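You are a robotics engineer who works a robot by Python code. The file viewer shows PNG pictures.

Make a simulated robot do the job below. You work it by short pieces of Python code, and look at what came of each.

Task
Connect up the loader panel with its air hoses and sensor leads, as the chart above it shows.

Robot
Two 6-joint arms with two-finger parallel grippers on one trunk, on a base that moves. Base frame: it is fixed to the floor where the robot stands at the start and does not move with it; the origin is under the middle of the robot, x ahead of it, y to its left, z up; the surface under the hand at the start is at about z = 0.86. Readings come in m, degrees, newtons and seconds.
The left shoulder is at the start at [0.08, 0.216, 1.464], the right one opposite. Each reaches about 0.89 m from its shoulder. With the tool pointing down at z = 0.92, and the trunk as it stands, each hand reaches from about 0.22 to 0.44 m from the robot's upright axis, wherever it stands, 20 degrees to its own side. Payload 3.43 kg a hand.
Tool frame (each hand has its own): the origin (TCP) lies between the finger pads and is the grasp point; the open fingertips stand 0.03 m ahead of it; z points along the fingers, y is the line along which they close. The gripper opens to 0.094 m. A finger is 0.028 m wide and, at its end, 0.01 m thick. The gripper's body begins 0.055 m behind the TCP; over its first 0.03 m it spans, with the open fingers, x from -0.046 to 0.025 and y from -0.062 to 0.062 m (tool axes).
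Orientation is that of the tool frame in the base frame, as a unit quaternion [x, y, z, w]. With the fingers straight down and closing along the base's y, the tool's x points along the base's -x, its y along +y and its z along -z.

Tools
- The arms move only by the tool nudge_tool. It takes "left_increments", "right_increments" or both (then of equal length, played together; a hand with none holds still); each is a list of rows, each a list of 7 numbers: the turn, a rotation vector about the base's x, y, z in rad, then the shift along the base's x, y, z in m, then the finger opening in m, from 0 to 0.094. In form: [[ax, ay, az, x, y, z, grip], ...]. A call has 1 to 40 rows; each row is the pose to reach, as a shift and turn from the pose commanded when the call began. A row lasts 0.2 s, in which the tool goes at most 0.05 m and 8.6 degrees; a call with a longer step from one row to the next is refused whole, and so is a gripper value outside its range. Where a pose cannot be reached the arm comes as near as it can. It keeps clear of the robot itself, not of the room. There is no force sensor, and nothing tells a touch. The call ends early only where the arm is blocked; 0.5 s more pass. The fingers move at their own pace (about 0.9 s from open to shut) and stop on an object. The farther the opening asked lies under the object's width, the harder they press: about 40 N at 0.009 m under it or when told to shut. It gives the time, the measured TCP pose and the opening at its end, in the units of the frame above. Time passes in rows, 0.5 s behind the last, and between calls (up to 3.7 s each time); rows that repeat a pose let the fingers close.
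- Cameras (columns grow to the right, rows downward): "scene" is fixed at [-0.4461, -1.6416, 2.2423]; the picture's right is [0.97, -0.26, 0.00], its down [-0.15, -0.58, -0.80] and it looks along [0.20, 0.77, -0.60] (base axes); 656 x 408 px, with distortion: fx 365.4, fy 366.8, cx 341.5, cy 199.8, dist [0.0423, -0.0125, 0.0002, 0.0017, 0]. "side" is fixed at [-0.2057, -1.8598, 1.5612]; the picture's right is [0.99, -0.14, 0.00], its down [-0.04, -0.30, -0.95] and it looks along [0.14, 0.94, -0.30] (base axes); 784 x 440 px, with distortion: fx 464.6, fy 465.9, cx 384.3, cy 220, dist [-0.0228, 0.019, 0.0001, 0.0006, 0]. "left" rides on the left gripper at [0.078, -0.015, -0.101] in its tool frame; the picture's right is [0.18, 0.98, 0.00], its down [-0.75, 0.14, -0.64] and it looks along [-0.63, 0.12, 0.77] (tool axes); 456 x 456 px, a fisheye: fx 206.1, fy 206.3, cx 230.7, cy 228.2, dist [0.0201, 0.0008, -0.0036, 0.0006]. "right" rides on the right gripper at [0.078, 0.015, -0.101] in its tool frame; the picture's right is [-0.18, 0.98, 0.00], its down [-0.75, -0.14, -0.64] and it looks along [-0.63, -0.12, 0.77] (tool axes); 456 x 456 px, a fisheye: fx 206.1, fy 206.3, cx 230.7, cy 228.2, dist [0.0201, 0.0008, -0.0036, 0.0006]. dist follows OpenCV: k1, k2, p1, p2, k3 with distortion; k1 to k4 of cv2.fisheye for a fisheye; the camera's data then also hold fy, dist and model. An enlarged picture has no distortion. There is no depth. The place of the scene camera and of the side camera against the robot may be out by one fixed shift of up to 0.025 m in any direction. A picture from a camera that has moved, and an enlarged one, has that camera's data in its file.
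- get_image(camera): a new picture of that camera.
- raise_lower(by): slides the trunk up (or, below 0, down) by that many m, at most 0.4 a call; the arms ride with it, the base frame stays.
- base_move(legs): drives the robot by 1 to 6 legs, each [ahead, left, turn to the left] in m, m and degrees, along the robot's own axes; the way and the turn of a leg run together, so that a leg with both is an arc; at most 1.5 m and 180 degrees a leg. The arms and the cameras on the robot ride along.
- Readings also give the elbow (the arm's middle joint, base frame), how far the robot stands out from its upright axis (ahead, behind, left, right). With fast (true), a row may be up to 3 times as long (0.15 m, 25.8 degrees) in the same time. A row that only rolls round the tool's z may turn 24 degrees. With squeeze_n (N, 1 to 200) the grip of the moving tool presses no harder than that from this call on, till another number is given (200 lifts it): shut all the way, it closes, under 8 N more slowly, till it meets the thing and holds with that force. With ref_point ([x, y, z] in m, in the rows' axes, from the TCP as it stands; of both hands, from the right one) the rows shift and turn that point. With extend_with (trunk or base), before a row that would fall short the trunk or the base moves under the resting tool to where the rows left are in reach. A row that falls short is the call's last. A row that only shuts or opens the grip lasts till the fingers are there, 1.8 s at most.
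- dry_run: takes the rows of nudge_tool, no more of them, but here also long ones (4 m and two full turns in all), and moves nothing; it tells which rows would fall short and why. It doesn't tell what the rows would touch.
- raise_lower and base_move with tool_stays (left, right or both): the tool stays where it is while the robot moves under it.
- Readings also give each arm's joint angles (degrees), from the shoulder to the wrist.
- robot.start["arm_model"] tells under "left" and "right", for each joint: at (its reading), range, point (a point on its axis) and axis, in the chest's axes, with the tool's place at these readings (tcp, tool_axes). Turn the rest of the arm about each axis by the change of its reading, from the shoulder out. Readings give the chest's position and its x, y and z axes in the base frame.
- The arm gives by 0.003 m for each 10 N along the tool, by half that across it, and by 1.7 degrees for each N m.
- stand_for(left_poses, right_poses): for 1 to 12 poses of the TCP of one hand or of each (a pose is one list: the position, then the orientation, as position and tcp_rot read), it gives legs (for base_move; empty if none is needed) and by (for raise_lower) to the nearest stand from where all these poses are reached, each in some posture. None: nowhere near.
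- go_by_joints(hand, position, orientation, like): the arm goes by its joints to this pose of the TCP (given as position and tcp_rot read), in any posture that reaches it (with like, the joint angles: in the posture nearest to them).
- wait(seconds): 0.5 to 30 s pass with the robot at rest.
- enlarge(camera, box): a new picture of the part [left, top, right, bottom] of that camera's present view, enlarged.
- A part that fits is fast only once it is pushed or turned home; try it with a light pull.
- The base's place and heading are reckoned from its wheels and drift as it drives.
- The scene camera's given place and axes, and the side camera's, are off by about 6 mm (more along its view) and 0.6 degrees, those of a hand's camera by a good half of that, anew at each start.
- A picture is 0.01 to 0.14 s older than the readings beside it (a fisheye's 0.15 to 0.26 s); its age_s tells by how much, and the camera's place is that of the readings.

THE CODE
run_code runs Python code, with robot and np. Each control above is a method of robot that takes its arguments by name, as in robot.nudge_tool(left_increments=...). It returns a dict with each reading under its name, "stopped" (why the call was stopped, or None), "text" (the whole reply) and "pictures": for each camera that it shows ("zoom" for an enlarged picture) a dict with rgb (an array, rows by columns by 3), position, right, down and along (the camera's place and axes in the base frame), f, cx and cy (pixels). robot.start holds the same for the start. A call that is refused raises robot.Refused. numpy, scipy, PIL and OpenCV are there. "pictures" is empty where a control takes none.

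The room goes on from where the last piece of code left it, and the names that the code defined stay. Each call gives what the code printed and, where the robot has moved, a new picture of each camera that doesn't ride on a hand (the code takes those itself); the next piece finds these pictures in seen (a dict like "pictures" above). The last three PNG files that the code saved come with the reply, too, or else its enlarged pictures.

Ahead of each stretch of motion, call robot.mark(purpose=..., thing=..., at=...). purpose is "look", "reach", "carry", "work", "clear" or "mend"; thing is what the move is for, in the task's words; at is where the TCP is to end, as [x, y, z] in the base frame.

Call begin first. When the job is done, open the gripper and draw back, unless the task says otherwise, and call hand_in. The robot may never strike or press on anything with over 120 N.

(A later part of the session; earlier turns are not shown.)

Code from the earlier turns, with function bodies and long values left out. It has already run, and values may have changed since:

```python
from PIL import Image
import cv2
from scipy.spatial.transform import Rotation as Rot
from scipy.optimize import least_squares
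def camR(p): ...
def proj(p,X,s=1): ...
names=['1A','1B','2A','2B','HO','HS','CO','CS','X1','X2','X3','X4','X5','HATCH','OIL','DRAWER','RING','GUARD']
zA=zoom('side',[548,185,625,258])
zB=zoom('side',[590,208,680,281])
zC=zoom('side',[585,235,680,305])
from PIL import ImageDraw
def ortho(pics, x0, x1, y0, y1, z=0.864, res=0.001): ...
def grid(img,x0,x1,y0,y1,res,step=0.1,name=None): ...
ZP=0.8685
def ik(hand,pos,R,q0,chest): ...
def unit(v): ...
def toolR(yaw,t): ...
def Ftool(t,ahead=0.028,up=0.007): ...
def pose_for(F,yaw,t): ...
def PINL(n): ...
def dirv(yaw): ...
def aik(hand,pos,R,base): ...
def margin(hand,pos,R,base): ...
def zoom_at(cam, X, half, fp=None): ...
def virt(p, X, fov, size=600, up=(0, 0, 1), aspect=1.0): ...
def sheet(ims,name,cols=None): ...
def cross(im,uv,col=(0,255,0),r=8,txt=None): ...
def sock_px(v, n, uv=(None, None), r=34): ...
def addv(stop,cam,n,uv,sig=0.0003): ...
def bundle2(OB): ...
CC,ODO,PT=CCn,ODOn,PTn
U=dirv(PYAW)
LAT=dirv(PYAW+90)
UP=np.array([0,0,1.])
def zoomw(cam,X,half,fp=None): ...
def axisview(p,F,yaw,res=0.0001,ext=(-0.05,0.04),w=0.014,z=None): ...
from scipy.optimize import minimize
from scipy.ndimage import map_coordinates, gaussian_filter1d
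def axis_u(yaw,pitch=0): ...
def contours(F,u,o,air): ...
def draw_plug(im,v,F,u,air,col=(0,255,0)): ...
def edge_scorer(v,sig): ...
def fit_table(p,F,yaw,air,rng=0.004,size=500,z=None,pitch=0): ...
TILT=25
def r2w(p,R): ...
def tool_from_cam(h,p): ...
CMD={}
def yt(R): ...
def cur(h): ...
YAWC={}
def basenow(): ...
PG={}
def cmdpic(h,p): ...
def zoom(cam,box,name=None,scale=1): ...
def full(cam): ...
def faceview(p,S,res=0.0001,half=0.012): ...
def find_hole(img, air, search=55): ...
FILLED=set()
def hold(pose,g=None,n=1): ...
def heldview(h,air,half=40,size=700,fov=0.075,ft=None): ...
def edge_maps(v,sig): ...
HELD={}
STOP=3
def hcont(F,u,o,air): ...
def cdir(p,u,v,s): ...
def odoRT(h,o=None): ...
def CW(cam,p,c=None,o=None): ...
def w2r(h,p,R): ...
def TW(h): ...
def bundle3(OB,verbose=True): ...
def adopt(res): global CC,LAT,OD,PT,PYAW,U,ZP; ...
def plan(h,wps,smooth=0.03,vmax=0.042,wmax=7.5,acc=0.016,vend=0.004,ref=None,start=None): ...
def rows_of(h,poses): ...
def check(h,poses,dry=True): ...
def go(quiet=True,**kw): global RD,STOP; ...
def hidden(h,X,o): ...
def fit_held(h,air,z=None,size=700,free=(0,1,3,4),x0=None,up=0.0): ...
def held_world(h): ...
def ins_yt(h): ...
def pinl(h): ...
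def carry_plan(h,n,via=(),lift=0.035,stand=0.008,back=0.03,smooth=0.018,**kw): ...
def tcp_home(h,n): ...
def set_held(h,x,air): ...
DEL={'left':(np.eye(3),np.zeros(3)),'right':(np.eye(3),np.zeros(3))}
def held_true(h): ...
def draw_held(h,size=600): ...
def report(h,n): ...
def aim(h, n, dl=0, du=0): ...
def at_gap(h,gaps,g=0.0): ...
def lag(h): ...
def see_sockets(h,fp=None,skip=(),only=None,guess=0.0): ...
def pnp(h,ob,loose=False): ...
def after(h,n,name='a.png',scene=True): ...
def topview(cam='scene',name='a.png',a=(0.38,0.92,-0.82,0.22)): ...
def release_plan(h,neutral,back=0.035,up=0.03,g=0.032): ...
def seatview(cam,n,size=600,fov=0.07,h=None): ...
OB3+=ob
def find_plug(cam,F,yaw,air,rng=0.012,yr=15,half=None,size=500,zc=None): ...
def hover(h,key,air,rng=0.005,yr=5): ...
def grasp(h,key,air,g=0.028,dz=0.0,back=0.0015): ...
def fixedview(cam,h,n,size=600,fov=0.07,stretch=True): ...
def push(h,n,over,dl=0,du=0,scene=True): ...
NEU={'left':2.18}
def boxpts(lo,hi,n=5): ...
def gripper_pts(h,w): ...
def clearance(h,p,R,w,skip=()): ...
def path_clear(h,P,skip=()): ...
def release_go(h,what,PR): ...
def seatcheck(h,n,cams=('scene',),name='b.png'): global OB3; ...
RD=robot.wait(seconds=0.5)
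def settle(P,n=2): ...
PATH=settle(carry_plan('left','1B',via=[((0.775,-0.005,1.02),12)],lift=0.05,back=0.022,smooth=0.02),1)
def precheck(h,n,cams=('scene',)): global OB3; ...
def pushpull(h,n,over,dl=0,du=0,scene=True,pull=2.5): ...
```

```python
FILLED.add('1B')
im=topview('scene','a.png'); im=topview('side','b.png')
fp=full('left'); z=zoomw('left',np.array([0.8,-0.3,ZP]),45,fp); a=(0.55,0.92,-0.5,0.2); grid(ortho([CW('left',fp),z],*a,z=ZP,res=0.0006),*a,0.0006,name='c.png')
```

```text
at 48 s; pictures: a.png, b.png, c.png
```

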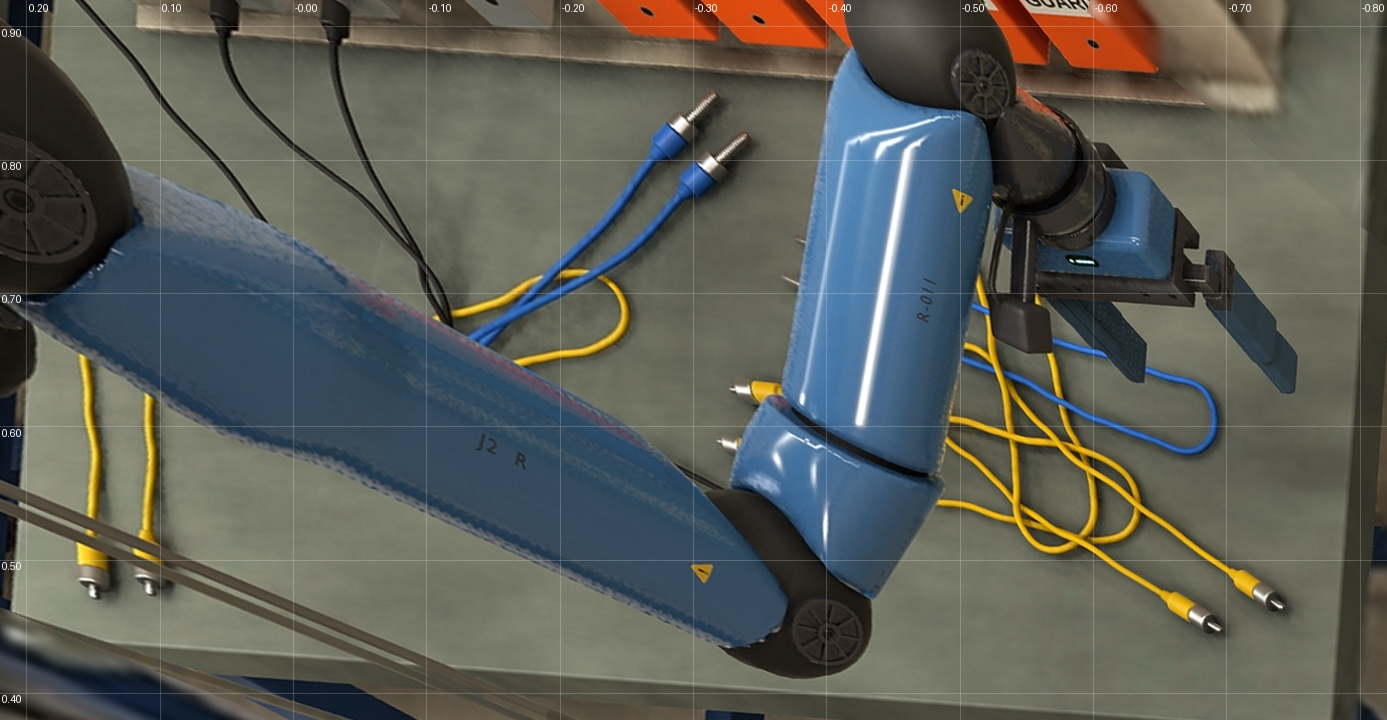

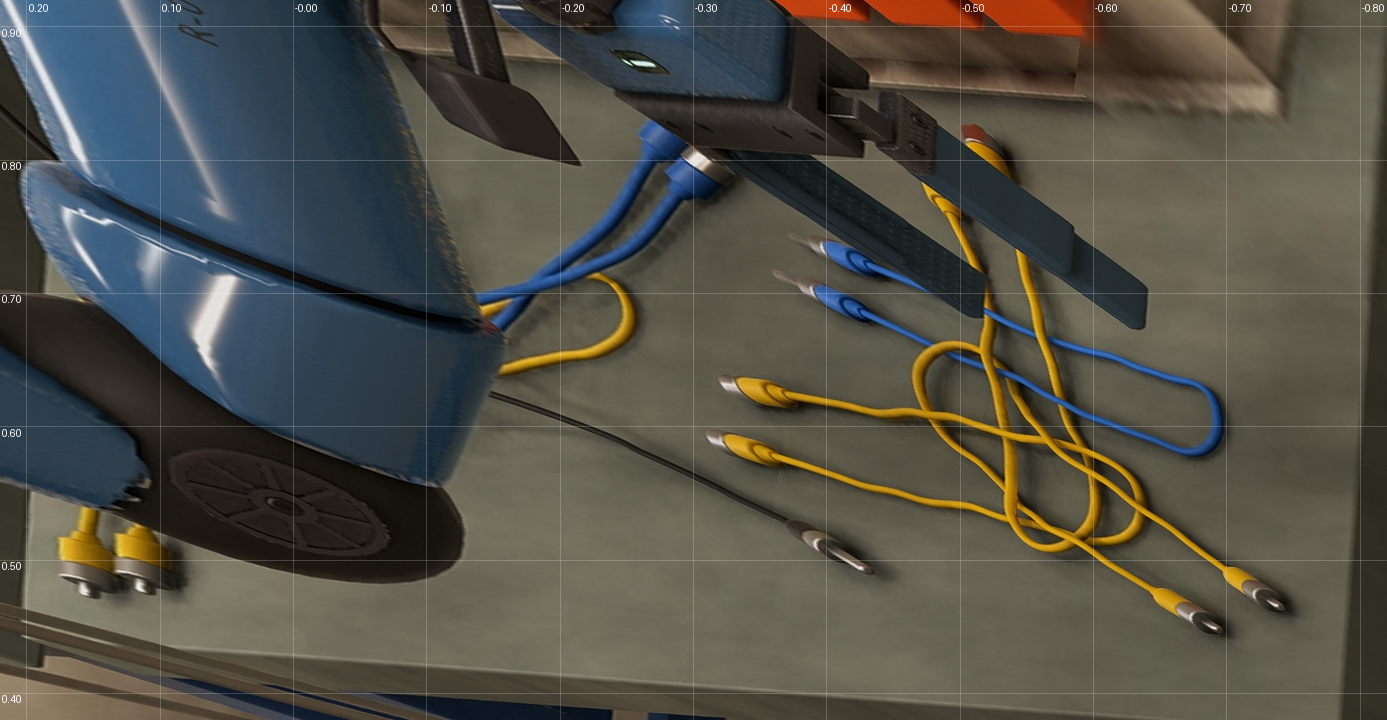

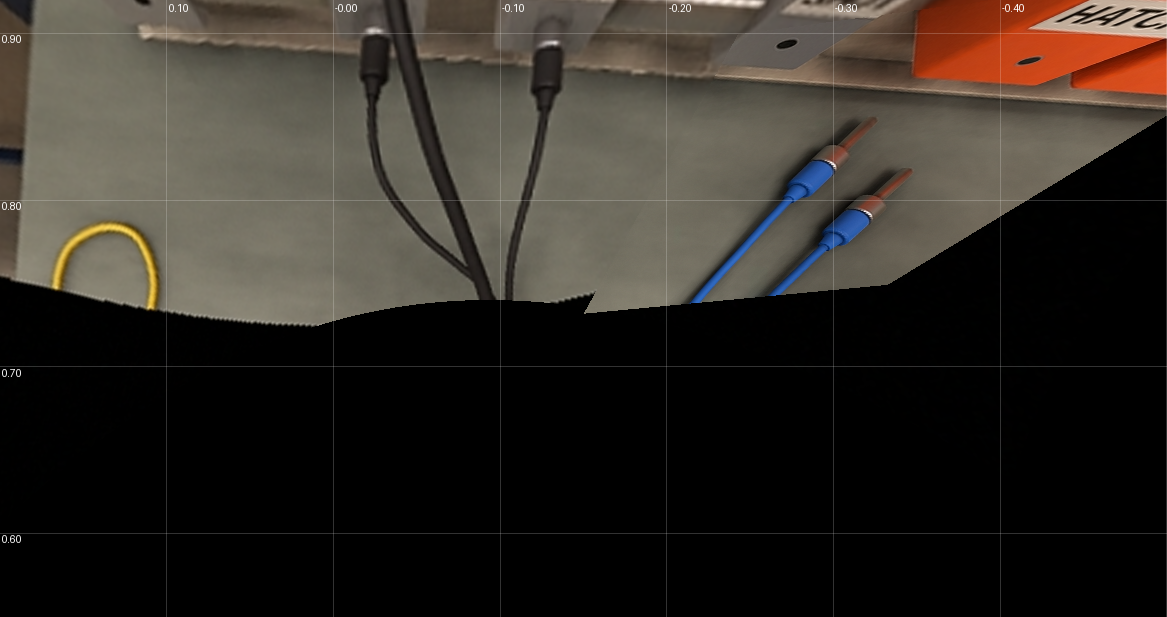

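```python
F,y,im1=find_plug('left',(0.80,-0.326),-47,True,rng=0.006,yr=10); PG['Bb2']=(F,y)
PR=release_plan('left',NEU['left'],back=0.035,up=0.03)
PATH=settle(plan('left',[(np.array([0.80,-0.12,1.08]),-12,TILT,0.03),(np.array([0.79,-0.29,0.97]),y+5,TILT,0.03),(F+[0,0,0.04],y,TILT,0.03)],start=PR[-1],smooth=0.03),1)
path_clear('left',PATH+[(*pose_for(F,y,25),0.028)]); check('left',PR+PATH,dry=False)
release_go('left','black air hose plug in 1B',PR); seatcheck('left','1B',('side',))
robot.mark(purpose='reach',thing='blue air hose plug',at=pose_for(F,y,TILT)[0].tolist())
go(left=PATH); hover('left','Bb2',True)
```

```text
left plug [ 0.798  -0.3224  0.8666] -47.4
clear mm: {'1B': (np.float64(25.0), 1)}
left 19 rows; least joint margin 7.8 at row 5 [  16.   18.    0.  113.    7. -107.  -13.]
left t 49.6 err mm [-1.2 -0.3 -0.5] deg [0.03 0.1  0.09] width 0.0325 q [16.1, 18.2, 0.0, 112.4, 6.7, -107.3, -13.0] chest z 1.4637 stopped None
  sockets used: ['2A', '2B', 'HO', 'CS', 'HATCH']
pnp deg [ 0.08  0.14 -0.09] mm along,left,up [ 0.06 -0.59 -1.17] res [0.2 0.7 0.1 1.1 0.7]
left t 52.4 err mm [-1.3  0.6 -1.4] deg [ 0.07  0.02 -0.03] width 0.0303 q [-12.8, 10.8, 0.0, 86.6, 12.7, -75.9, -31.1] chest z 1.4637 stopped None
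left plug [ 0.7973 -0.3216  0.8666] -47.5
moved by [-0.7  0.7  0. ] -0.1
at 52 s; pictures: scene, side, b.png, a.png
```

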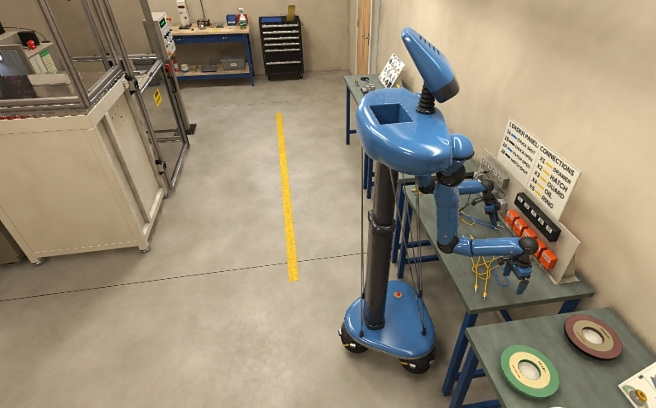

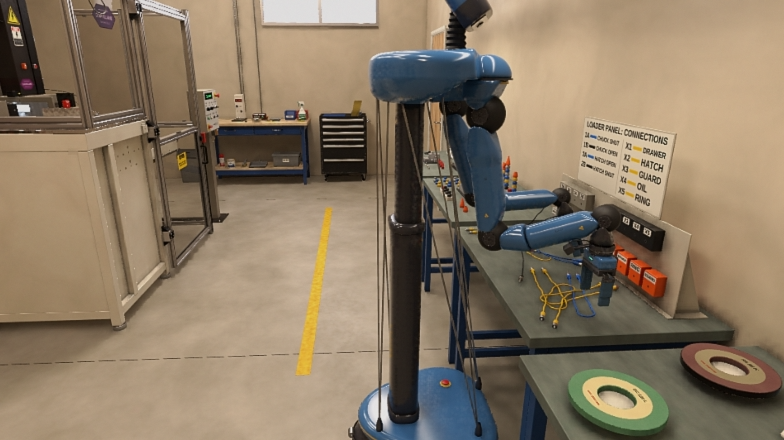

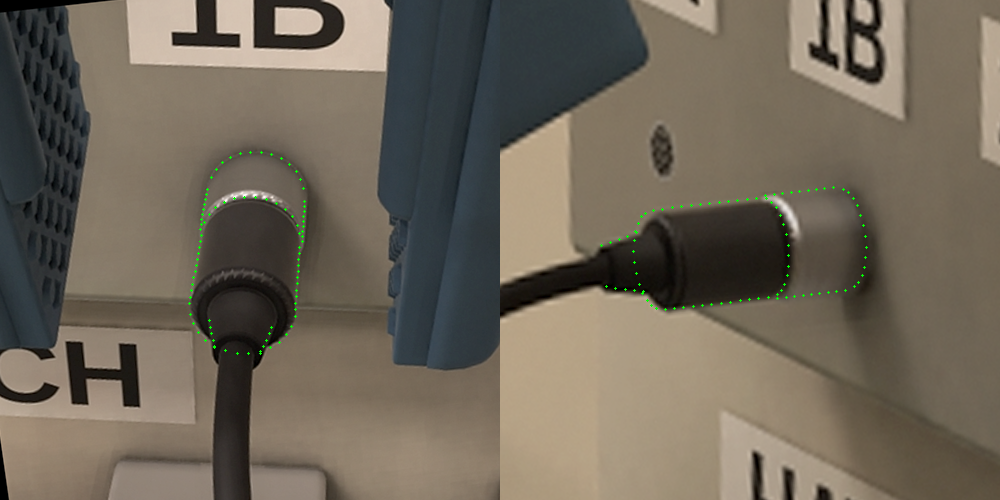

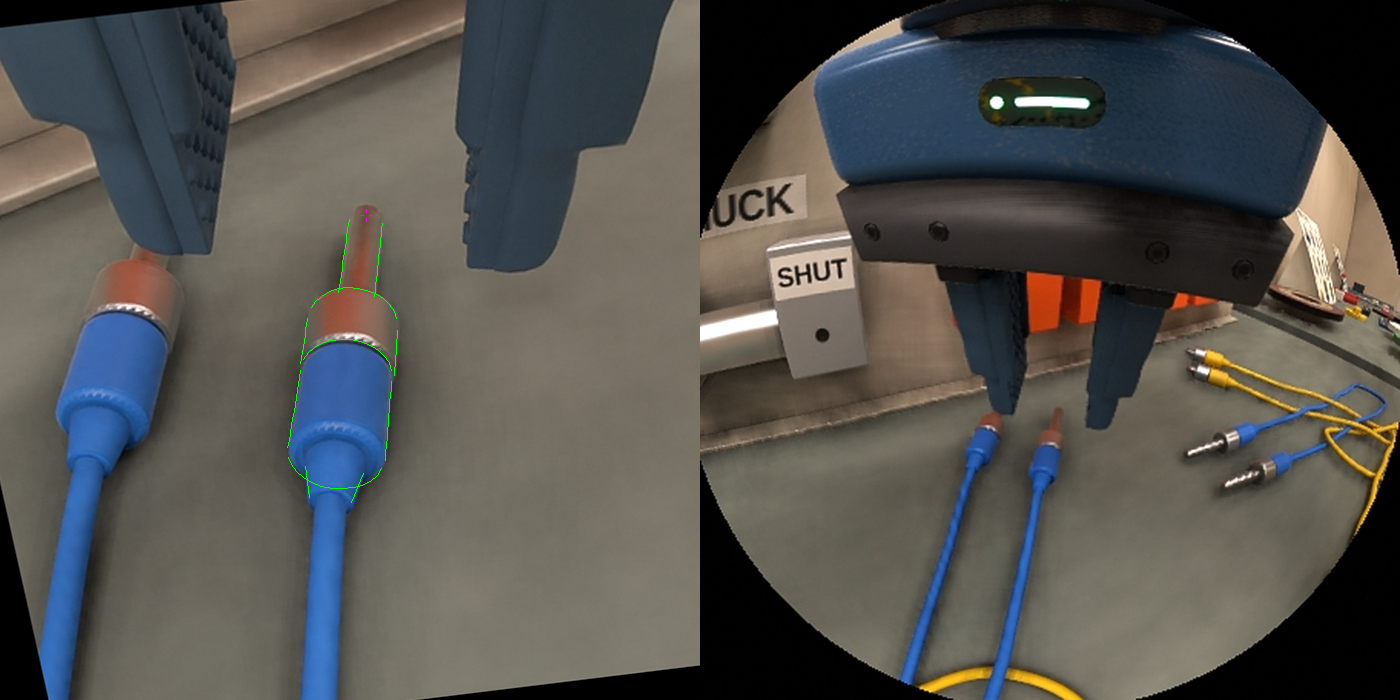

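```python
def grasp(h,key,air,g=0.026,dz=0.0,back=0.0008):
    F,y=PG[key]; y+=360*round((YAWC[h]-y)/360); G=F-back*dirv(y)+UP*dz
    P=plan(h,[(G,y,TILT,g)],acc=0.008,vend=0.003); P=[(x[0],x[1],g,x[3]) for x in P]; P+=hold(P[-1])+hold(P[-1],0.0,2)
    go(**{h:P}); DEL[h]=(np.eye(3),np.zeros(3)); im=fit_held(h,air,up=0.2); im.save('a.png')
grasp('left','Bb2',True)
im=topview('side','b.png')
```

```text
left t 54.9 err mm [-0.2  1.8  0.2] deg [0.07 0.02 0.12] width 0.0128 q [-12.7, 11.1, 0.0, 79.2, 13.3, -69.0, -33.0] chest z 1.4637 stopped None
held left along,left,up mm, yaw,pitch deg [ 0.27 -0.25  0.2  -0.16  0.42] score 2.27
at 55 s; pictures: scene, side, a.png, b.png
```

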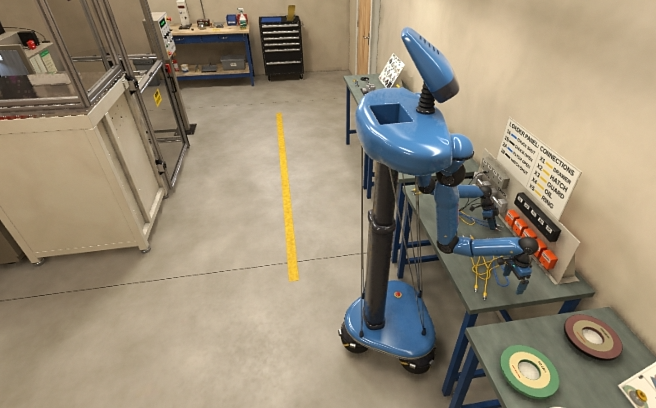

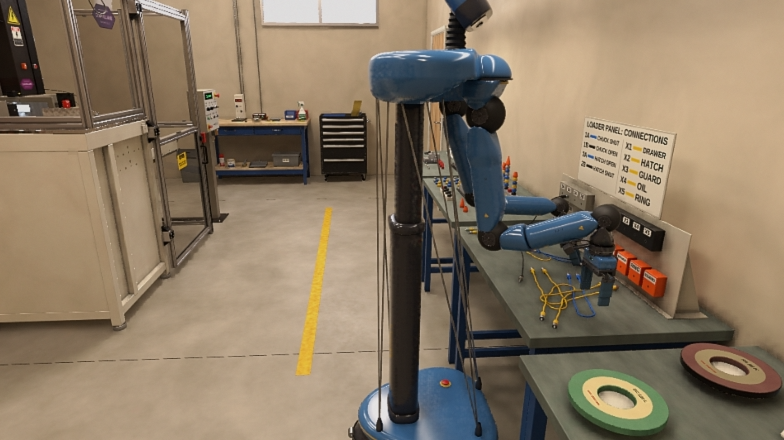

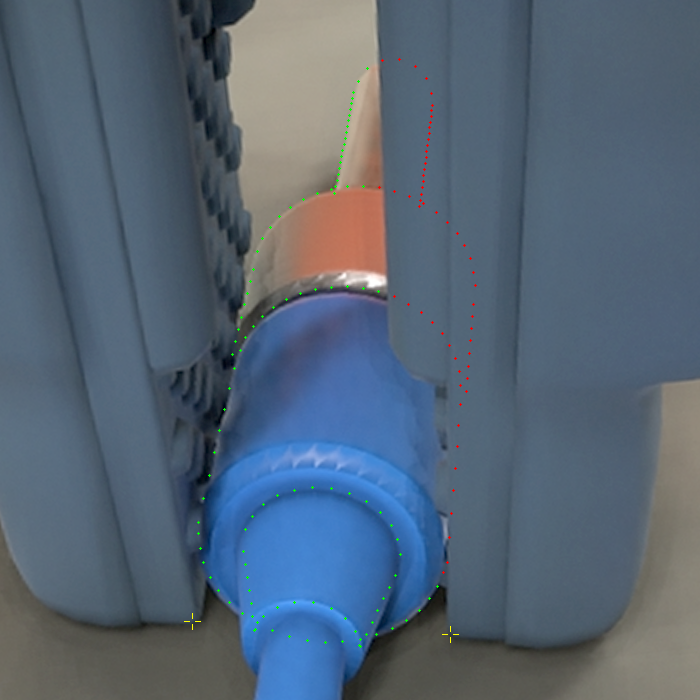

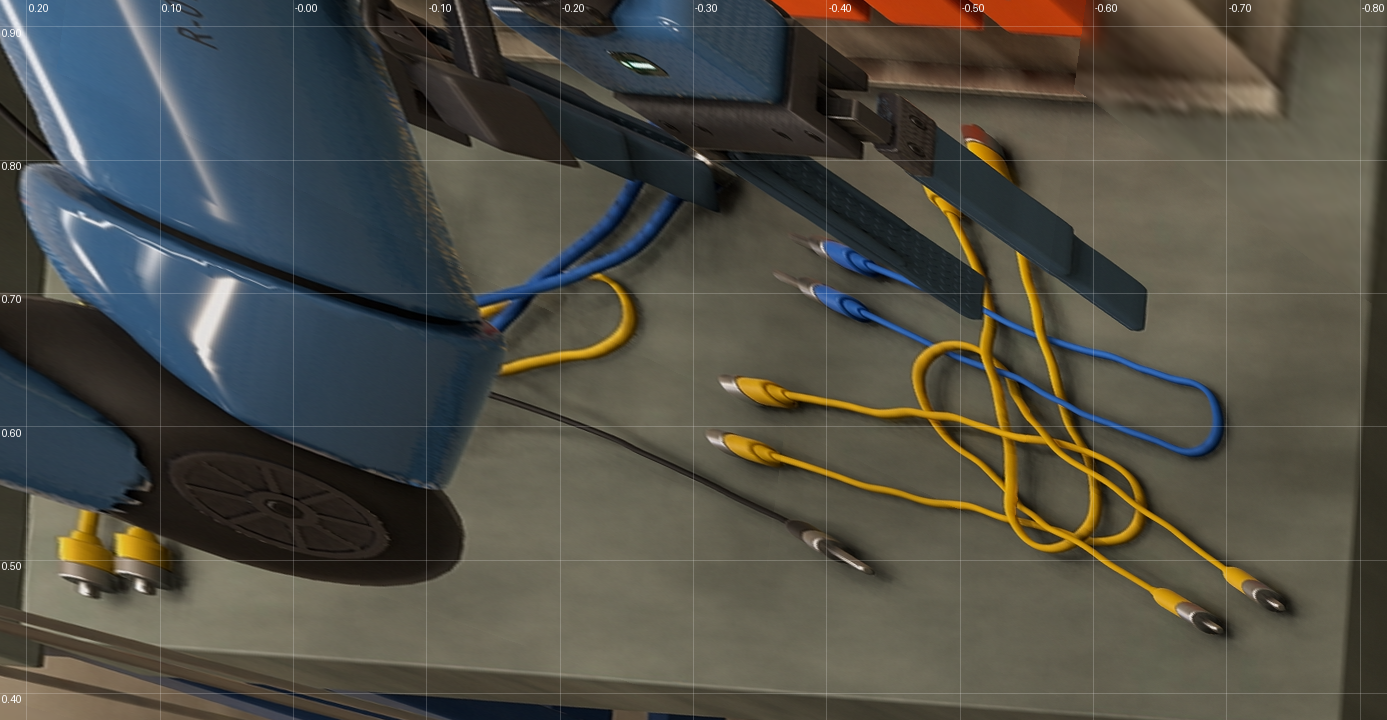

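```python
robot.mark(purpose='carry',thing='blue air hose plug to HATCH OPEN',at=tcp_home('left','HO'))
PATH=settle(carry_plan('left','HO',via=[((0.75,-0.24,0.99),-35,28),((0.705,-0.12,1.06),-12,34),((0.71,0.0,1.05),0,34),((0.765,0.075,0.97),-3,27)],lift=0.035,back=0.022,smooth=0.025),1); path_clear('left',PATH)
if check('left',PATH): go(left=PATH); precheck('left','HO',('scene',)); im=topview('scene','b.png')
```

```text
clear mm: {}
left 19 rows; least joint margin 12.1 at row 8 [ 14. -11.   0. 135.  11. -92. -16.]
every row is in reach
left t 59.0 err mm [0.4 2.4 0.5] deg [ 0.12  0.2  -0.04] width 0.0128 q [30.6, 17.2, 0.0, 82.1, 12.3, -78.2, -30.8] chest z 1.4637 stopped None
reading minus command along,left,up [0.3 2.5 0.5]
  sockets used: []
no sockets seen
tip vs HO along,left,up mm [-8.  0.  0.] axis yaw,pitch [0. 0.]
at 59 s; pictures: scene, side, a.png, b.png
```

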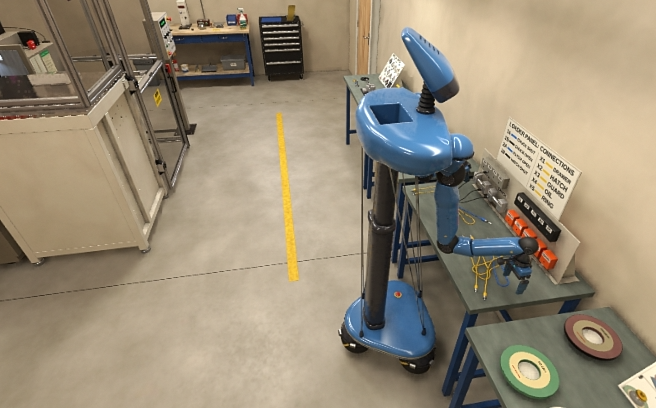

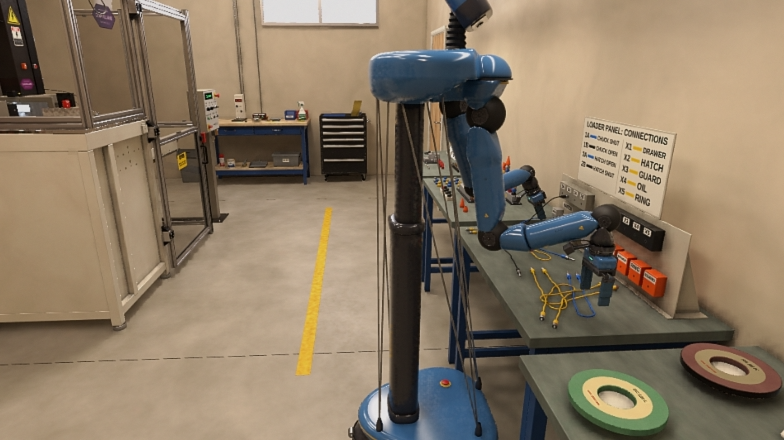

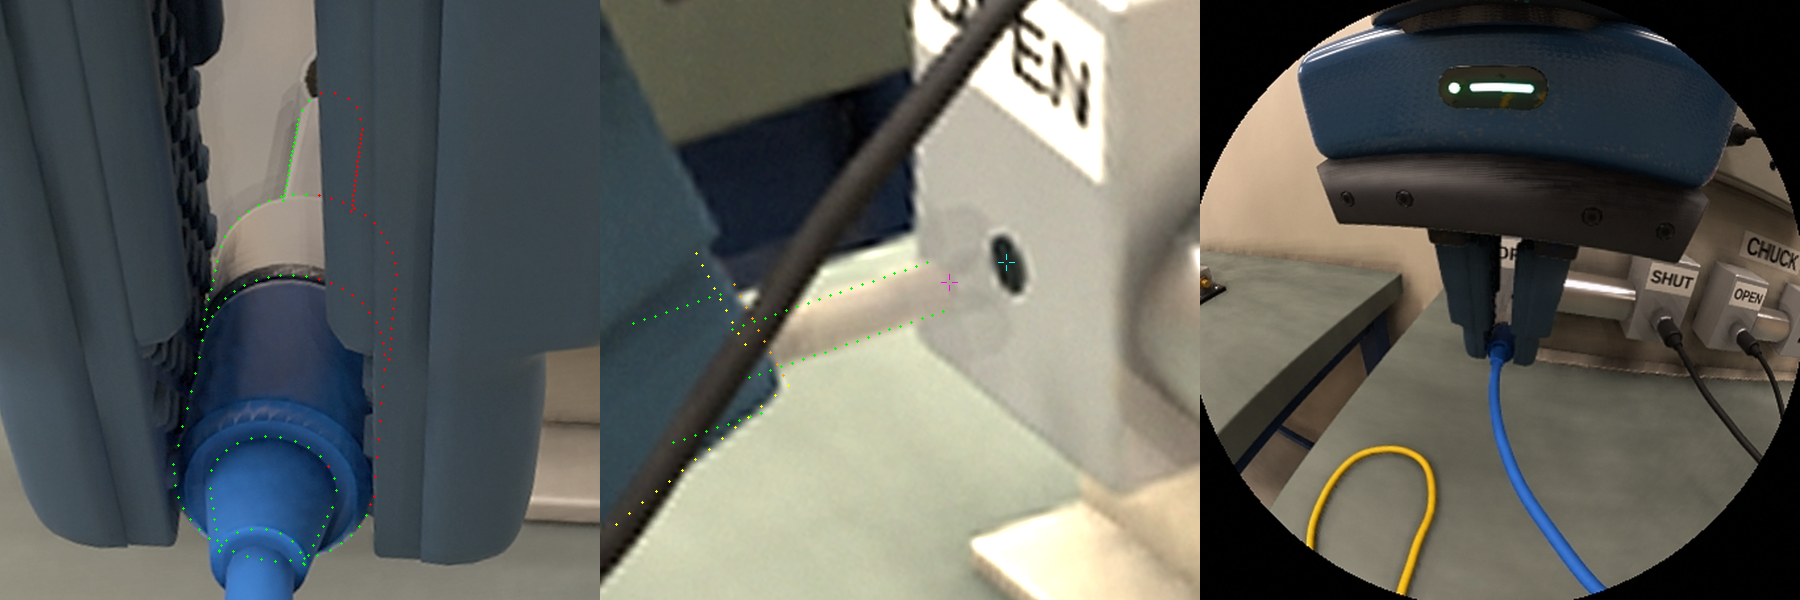

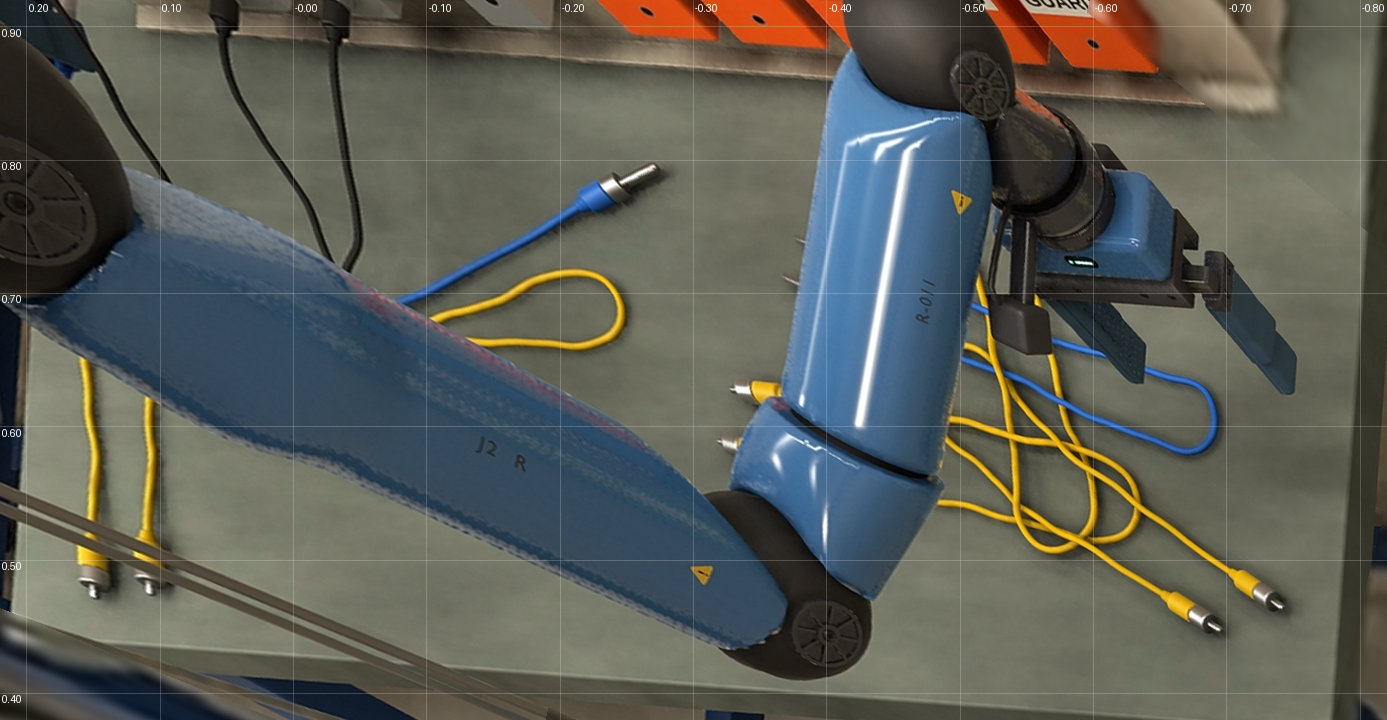

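```python
def labelview(p,n,res=0.0002):
    a=np.arange(-0.036,0.036,res); b=np.arange(0.058,-0.012,-res); G=PT[n]-a[None,:,None]*LAT+b[:,None,None]*UP; uv=proj(p,G.reshape(-1,3)).reshape(len(b),len(a),2).astype(np.float32)
    return cv2.remap(p['rgb'],uv[...,0],uv[...,1],cv2.INTER_CUBIC)
ims=[]
for n,z in(('HS',zA),('CO',zA),('1B',zA),('X2',zB),('OIL',zC),('RING',zC)):
    im=Image.fromarray(labelview(CW('side',z),n)); d=ImageDraw.Draw(im)
    for k in range(-35,36,5): x=(k+36)*5; d.line([(x,0),(x,8 if k%10 else 16)],fill=(0,255,0))
    for k in range(-10,58,5): y=(58-k)*5; d.line([(0,y),(8 if k%10 else 16,y)],fill=(0,255,0))
    ims.append(im)
fp=full('left')
for n in('HS','CO'): ims.append(Image.fromarray(labelview(zoomw('left',PT[n]+0.025*UP,35,fp),n)))
sheet(ims,'a.png',4)
z=zoomw('left',PT['HO'],14,fp); img=faceview(z,PT['HO'],res=0.00004); im=Image.fromarray(img); d=ImageDraw.Draw(im); d.ellipse([300-92,300-92,300+92,300+92],outline=(0,255,0)); im.save('b.png')
```

```text
at 59 s; pictures: a.png, b.png
```

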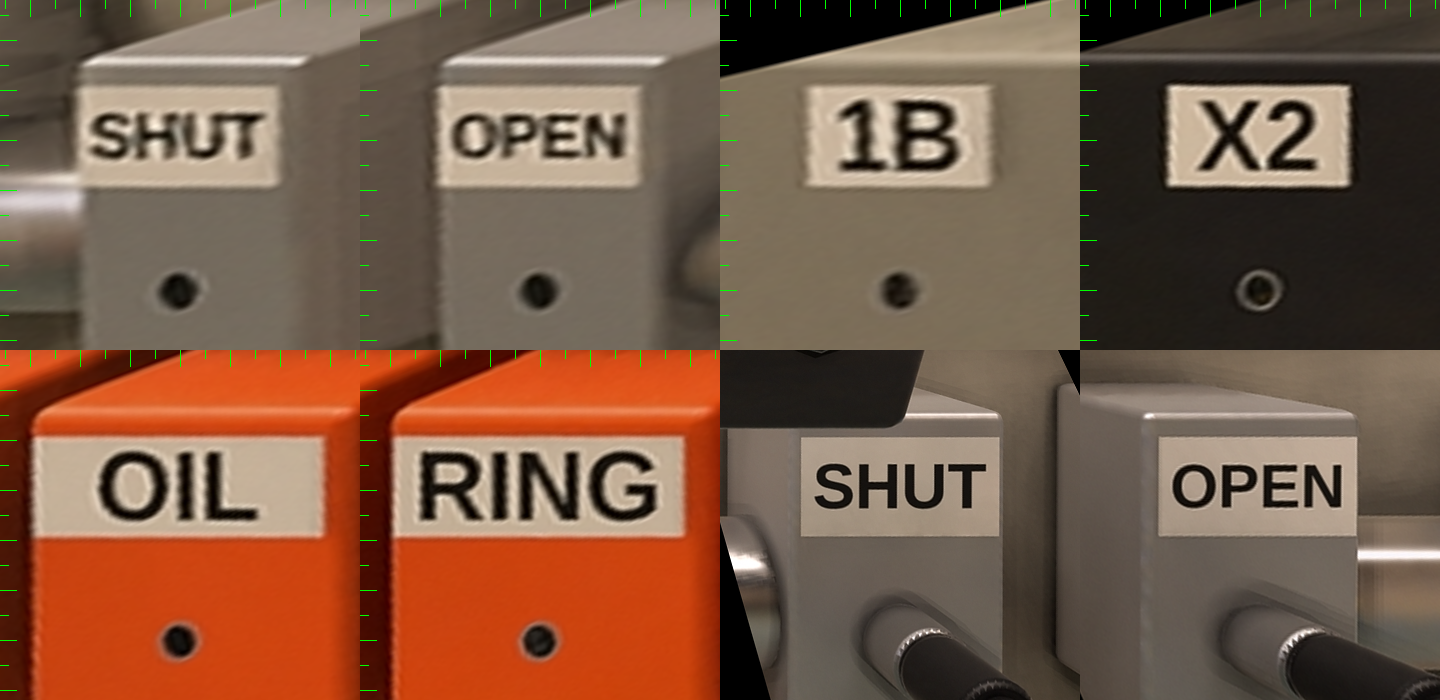

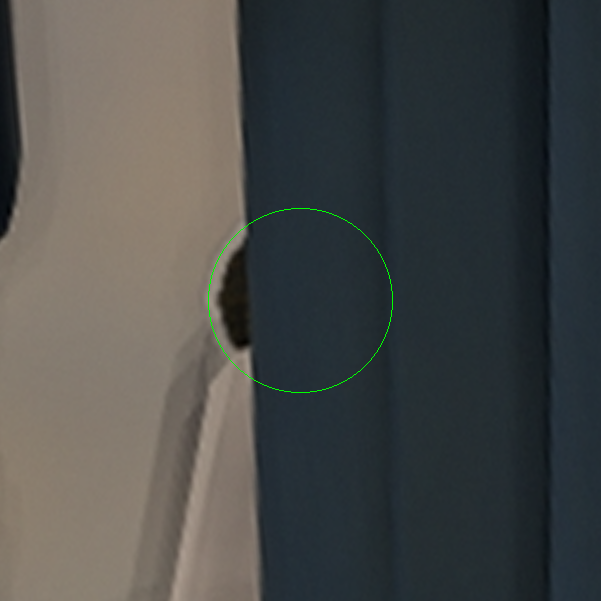

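```python
def LW(n): return 0.040 if n in names[4:8] else 0.058 if n in names[13:] else 0.037
def LP(n): return PT[n]+0.03085*UP-0.0002*U
def LM(n): return LP(n[2:]) if n.startswith('L_') else PT[n]
def find_label(p,n,S):
    res=0.0002; a=np.arange(-0.036,0.03601,res); b=np.arange(0.017,-0.01701,-res); G=S-a[None,:,None]*LAT+b[:,None,None]*UP; uv=proj(p,G.reshape(-1,3)).reshape(len(b),len(a),2).astype(np.float32)
    img=cv2.remap(p['rgb'],uv[...,0],uv[...,1],cv2.INTER_CUBIC); g=cv2.GaussianBlur(np.log(img[...,1].astype(np.float32)+10),(0,0),1.0); w=LW(n)/2/res; hh=0.01/res
    k=np.linspace(-0.92,0.92,30); k2=np.linspace(-0.85,0.85,14)
    P=np.r_[np.c_[k*w,0*k+hh],np.c_[k*w,0*k-hh],np.c_[0*k2+w,k2*hh],np.c_[0*k2-w,k2*hh]]; N=np.r_[[[0,1]]*30,[[0,-1]]*30,[[1,0]]*14,[[-1,0]]*14]
    def sc(u,v):
        u=np.atleast_1d(u)[:,None]; v=np.atleast_1d(v)[:,None]
        d=map_coordinates(g,[v+P[:,1]-1.2*N[:,1],u+P[:,0]-1.2*N[:,0]],order=1)-map_coordinates(g,[v+P[:,1]+1.2*N[:,1],u+P[:,0]+1.2*N[:,0]],order=1); return np.sign(d)*np.sqrt(np.abs(d)),d
    gg=np.arange(-22,23,1.); uu,vv=np.meshgrid(gg+180,gg+85); uu=uu.ravel(); vv=vv.ravel(); j=np.argmax(sc(uu,vv)[0].mean(1)); x=np.array([uu[j],vv[j]])
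    x=minimize(lambda x:-sc(*x)[0].mean(),x,method='Nelder-Mead',options=dict(initial_simplex=np.vstack([x,x+np.eye(2)*0.5]),xatol=0.03)).x; d=sc(*x)[1][0]>0.08
    ok=d[:60].mean()>0.75 and max(d[60:74].mean(),d[74:].mean())>0.8 and d.mean()>0.72
    return S-(x[0]-180)*res*LAT-(x[1]-85)*res*UP,ok,img
def see_labels(h,fp=None,guess=0.0,maxn=5):
    fp=fp or full(h); w=CW(h,fp); out=[]
    for n in sorted(names,key=lambda n:np.linalg.norm(PT[n]-w['position'])):
        S=LP(n)+U*guess; dist=np.linalg.norm(S-w['position']); C=proj(w,[S+a*LW(n)/2*LAT+b*0.01*UP for a in(-1,1) for b in(-1,1)]); uu=C[:,0] if h=='left' else 456-C[:,0]
        if (np.hypot(C[:,0]-228,C[:,1]-228)>226).any() or dist>0.42 or ((72<uu)&(uu<366)&(C[:,1]>259+(uu-92)*0.115)).sum()>1 or (S-w['position'])@U<0.4*dist: continue
        z=zoom_at(h,S,max(14,0.037*206/dist),fp); cw=CW(h,z); X,ok,img=find_label(cw,n,S)
        if ok: out.append((STOP,h,z,'L_'+n,camR(cw).T@unit(X-cw['position']),0.00025/dist))
        if len(out)>=maxn: break
    print('  labels used:',[o[3][2:] for o in out]); return out
def pnp(h,ob,loose=False):
    p,R=TW(h)
    if not ob: DEL[h]=(np.eye(3),np.zeros(3)); print('no landmarks seen'); return
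    cw=CW(h,ob[0][2]); X=np.array([LM(o[3]) for o in ob]); D=np.array([o[4] for o in ob]); SG=np.array([o[5] for o in ob])[:,None]; B=np.array([U,LAT,UP])
    def f(x):
        Rd=Rot.from_rotvec(x[:3]).as_matrix(); o=p+Rd@(cw['position']-p)+x[3:]; E=(X-o)@(Rd@camR(cw))
        return np.r_[((E/np.linalg.norm(E,axis=1)[:,None]-D)/SG).ravel(),x[:3]/0.003,B@x[3:]/[0.01 if loose else 0.0008,0.0008,0.002 if loose else 0.0008]]
    s=least_squares(f,np.zeros(6),x_scale=0.001); s=least_squares(f,s.x,x_scale=0.001,loss='soft_l1',f_scale=2.5); x=s.x; Rd=Rot.from_rotvec(x[:3]).as_matrix(); DEL[h]=(Rd,p-Rd@p+x[3:])
    print('pnp deg',np.round(np.degrees(x[:3]),2),'mm along,left,up',np.round(B@x[3:]*1000,2),'res',np.round(np.linalg.norm(s.fun[:-6].reshape(-1,3),axis=1),1))
def locate(h,skip=(),loose=False):
    global OB3
    e=-(np.array(RD[h+'_position'])-CMD[h][0])@U if loose else 0.0; fp=full(h); ob,si=see_sockets(h,fp,skip=skip,guess=e)
    if not loose: OB3+=ob
    ob=ob+see_labels(h,fp,guess=e,maxn=max(2,6-len(ob))); pnp(h,ob,loose); return ob
def precheck(h,n,cams=('scene',)):
    lag(h); locate(h); report(h,n)
    ims=[draw_held(h,600)]+[fixedview(c,h,n,600) for c in cams]+[Image.fromarray(np.rot90(full(h)['rgb'],2)).resize((600,600),Image.LANCZOS)]
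    sheet(ims,'a.png',2 if len(ims)==4 else None)
def after(h,n,name='a.png',scene=True):
    lag(h); ob=locate(h,(n,),True); report(h,n); F,u=held_true(h); print('gap of ferrule mm',round((PT[n]-F)@U*1000,2)); ims=[draw_held(h,600)]
    if scene: ims+=[fixedview(c,h,n,600) for c in (('scene',) if scene is True else scene)]
    sheet(ims,name); return ob
def seatcheck(h,n,cams=('scene',),name='b.png'):
    locate(h); sheet([seatview(c,n,500) for c in (h,)+tuple(cams)],name)
ob=locate('left'); report('left','HO')
```

```text
sockets used: []
  labels used: ['HS', 'CO']
pnp deg [-0.01 -0.01 -0.08] mm along,left,up [-0.3   0.07  0.11] res [0.4 0.5]
tip vs HO along,left,up mm [-8.3  -0.01  0.12] axis yaw,pitch [-0.08  0.01]
at 59 s; pictures: 423_zoom.png, 424_zoom.png, 425_zoom.png
```

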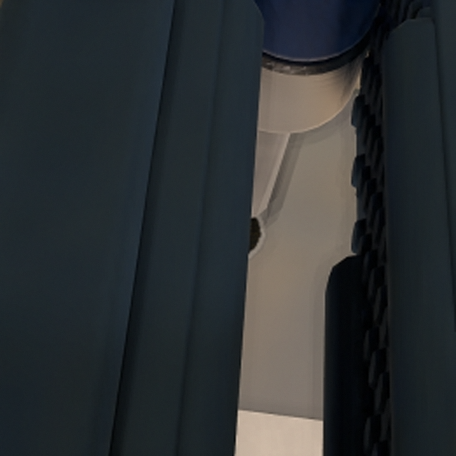

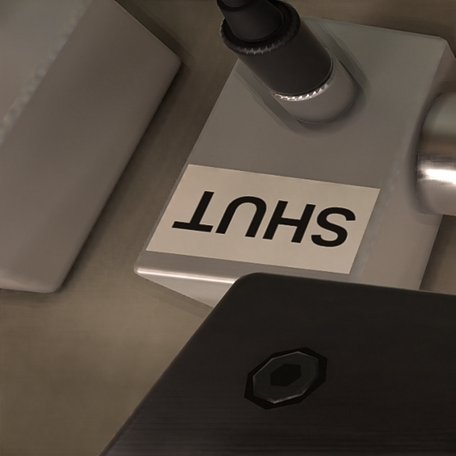

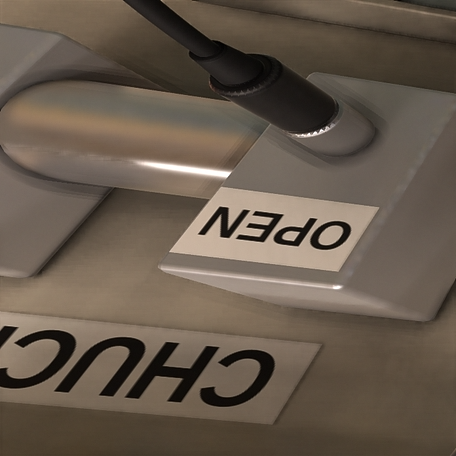

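```python
robot.mark(purpose='work',thing='push blue air hose plug into HATCH OPEN and try it with a light pull',at=tcp_home('left','HO'))
ob=pushpull('left','HO',11.5,dl=-0.35); im=topview('scene','b.png')
```

```text
left t 62.4 err mm [ 2.8  0.  -0.2] deg [ 0.09  0.08 -0.  ] width 0.0128 q [28.4, 22.6, 0.0, 74.0, 11.5, -74.9, -29.0] chest z 1.4629 stopped None
reading minus command along,left,up [ 2.8  0.2 -0.2]
  sockets used: []
  labels used: ['HS', 'CO']
pnp deg [ 0.06 -0.   -0.01] mm along,left,up [ 2.93 -0.02 -0.17] res [0.3 0.4]
tip vs HO along,left,up mm [29.43 -0.29 -0.3 ] axis yaw,pitch [ 0.07 -0.01]
gap of ferrule mm -0.43
at 62 s; pictures: scene, side, a.png, b.png
```

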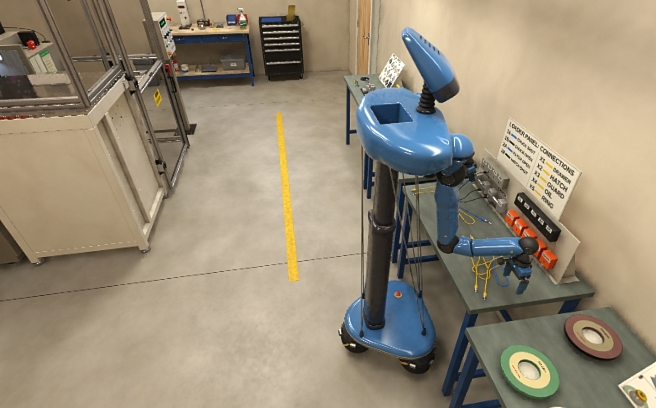

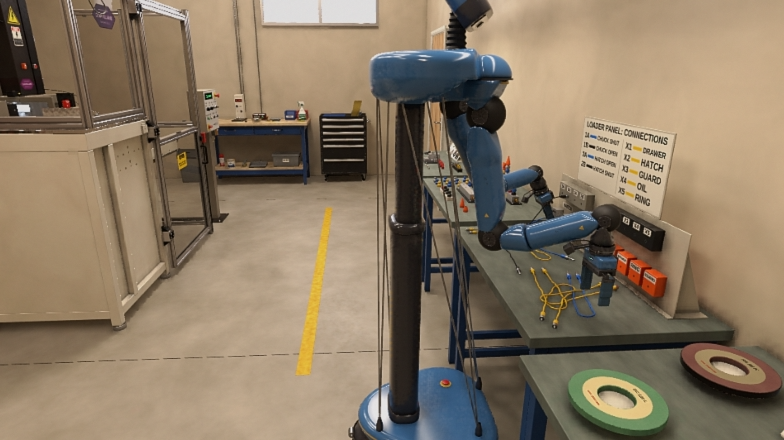

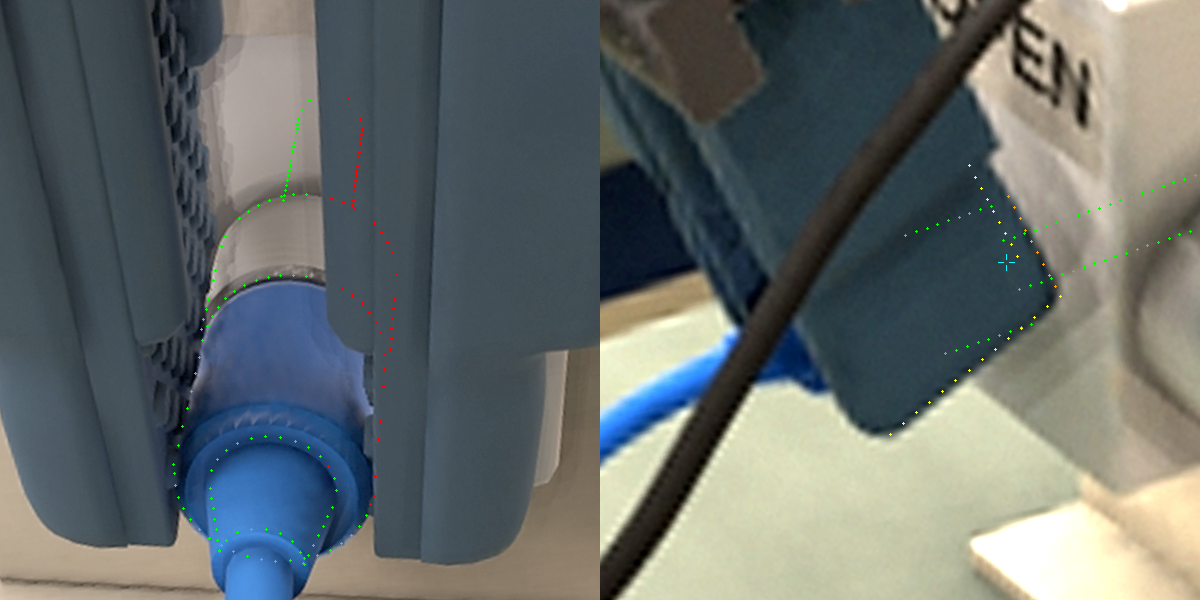

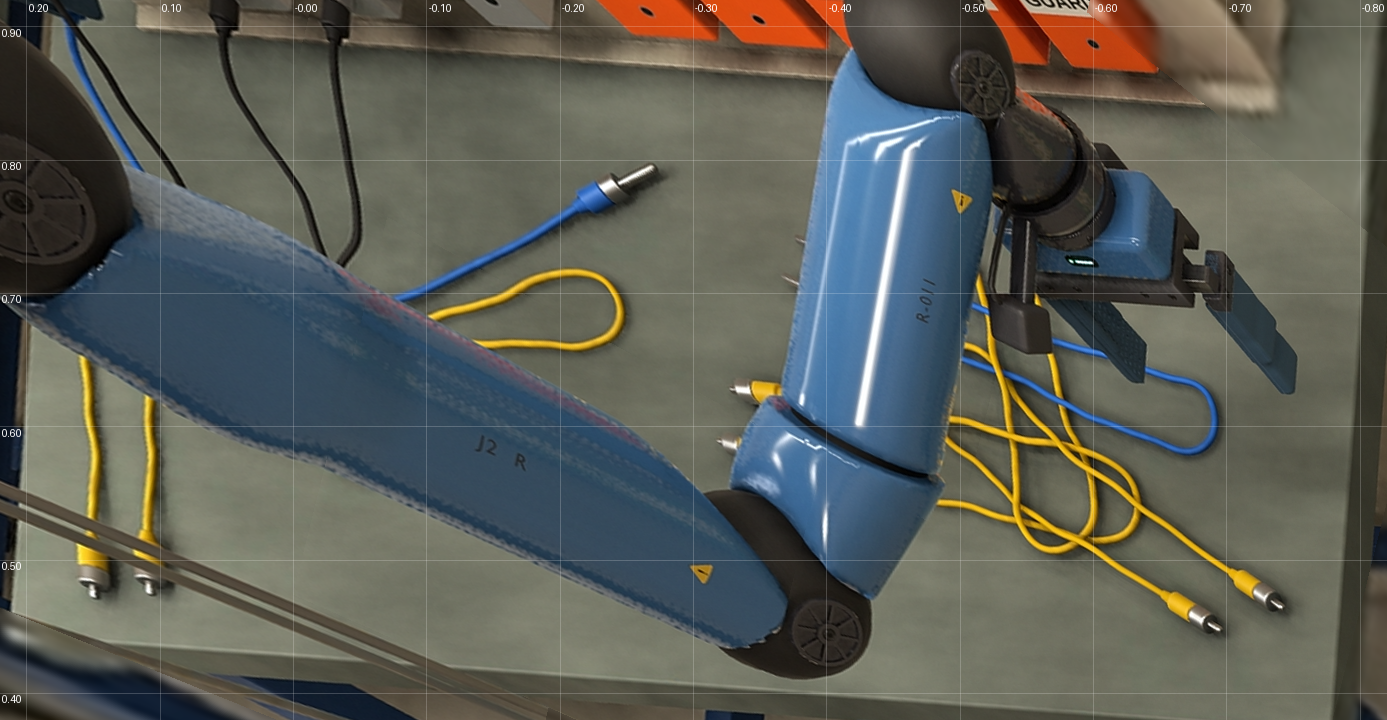

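```python
FILLED.add('HO')
F,y,im1=find_plug('scene',(0.784,-0.248),-63,True,rng=0.008,yr=10); PG['Bb1']=(F,y)
PR=release_plan('left',NEU['left'],back=0.04,up=0.03)
PATH=settle(plan('left',[(np.array([0.73,0.05,1.04]),-8,33,0.03),(np.array([0.695,-0.05,1.075]),-22,35,0.03),(np.array([0.73,-0.19,1.02]),-50,30,0.03),(F+[-0.003,0.005,0.07],y,TILT,0.03),(F+[0,0,0.04],y,TILT,0.03)],start=PR[-1],smooth=0.025),1)
path_clear('left',PATH+[(*pose_for(F,y,25),0.028)]); check('left',PR+PATH,dry=False)
release_go('left','blue air hose plug in HATCH OPEN',PR); seatcheck('left','HO',('scene',))
robot.mark(purpose='reach',thing='free plug of the blue air hose',at=pose_for(F,y,TILT)[0].tolist())
go(left=PATH); hover('left','Bb1',True)
```

```text
scene plug [ 0.7804 -0.2481  0.8666] -62.1
clear mm: {}
left 23 rows; least joint margin 14.0 at row 12 [  30.   -6.    0.  133.   25. -101.  -37.]
left t 64.5 err mm [-1.7  0.8 -1.3] deg [ 0.19 -0.03  0.02] width 0.0318 q [30.9, 16.9, 0.0, 87.6, 12.2, -83.1, -29.8] chest z 1.4644 stopped None
  sockets used: []
  labels used: ['HO', 'HS', 'CO']
pnp deg [ 0.13  0.07 -0.09] mm along,left,up [-1.49  1.03 -1.07] res [0.7 0.4 0.3]
left t 68.0 err mm [-0.6 -0.2 -0.4] deg [ 0.13 -0.24  0.13] width 0.0304 q [-0.5, 9.1, 0.0, 88.9, 20.8, -84.2, -57.0] chest z 1.4644 stopped None
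left plug [ 0.7791 -0.2464  0.8666] -63.6
moved by [-1.3  1.7  0. ] -1.5
at 68 s; pictures: scene, side, b.png, a.png
```

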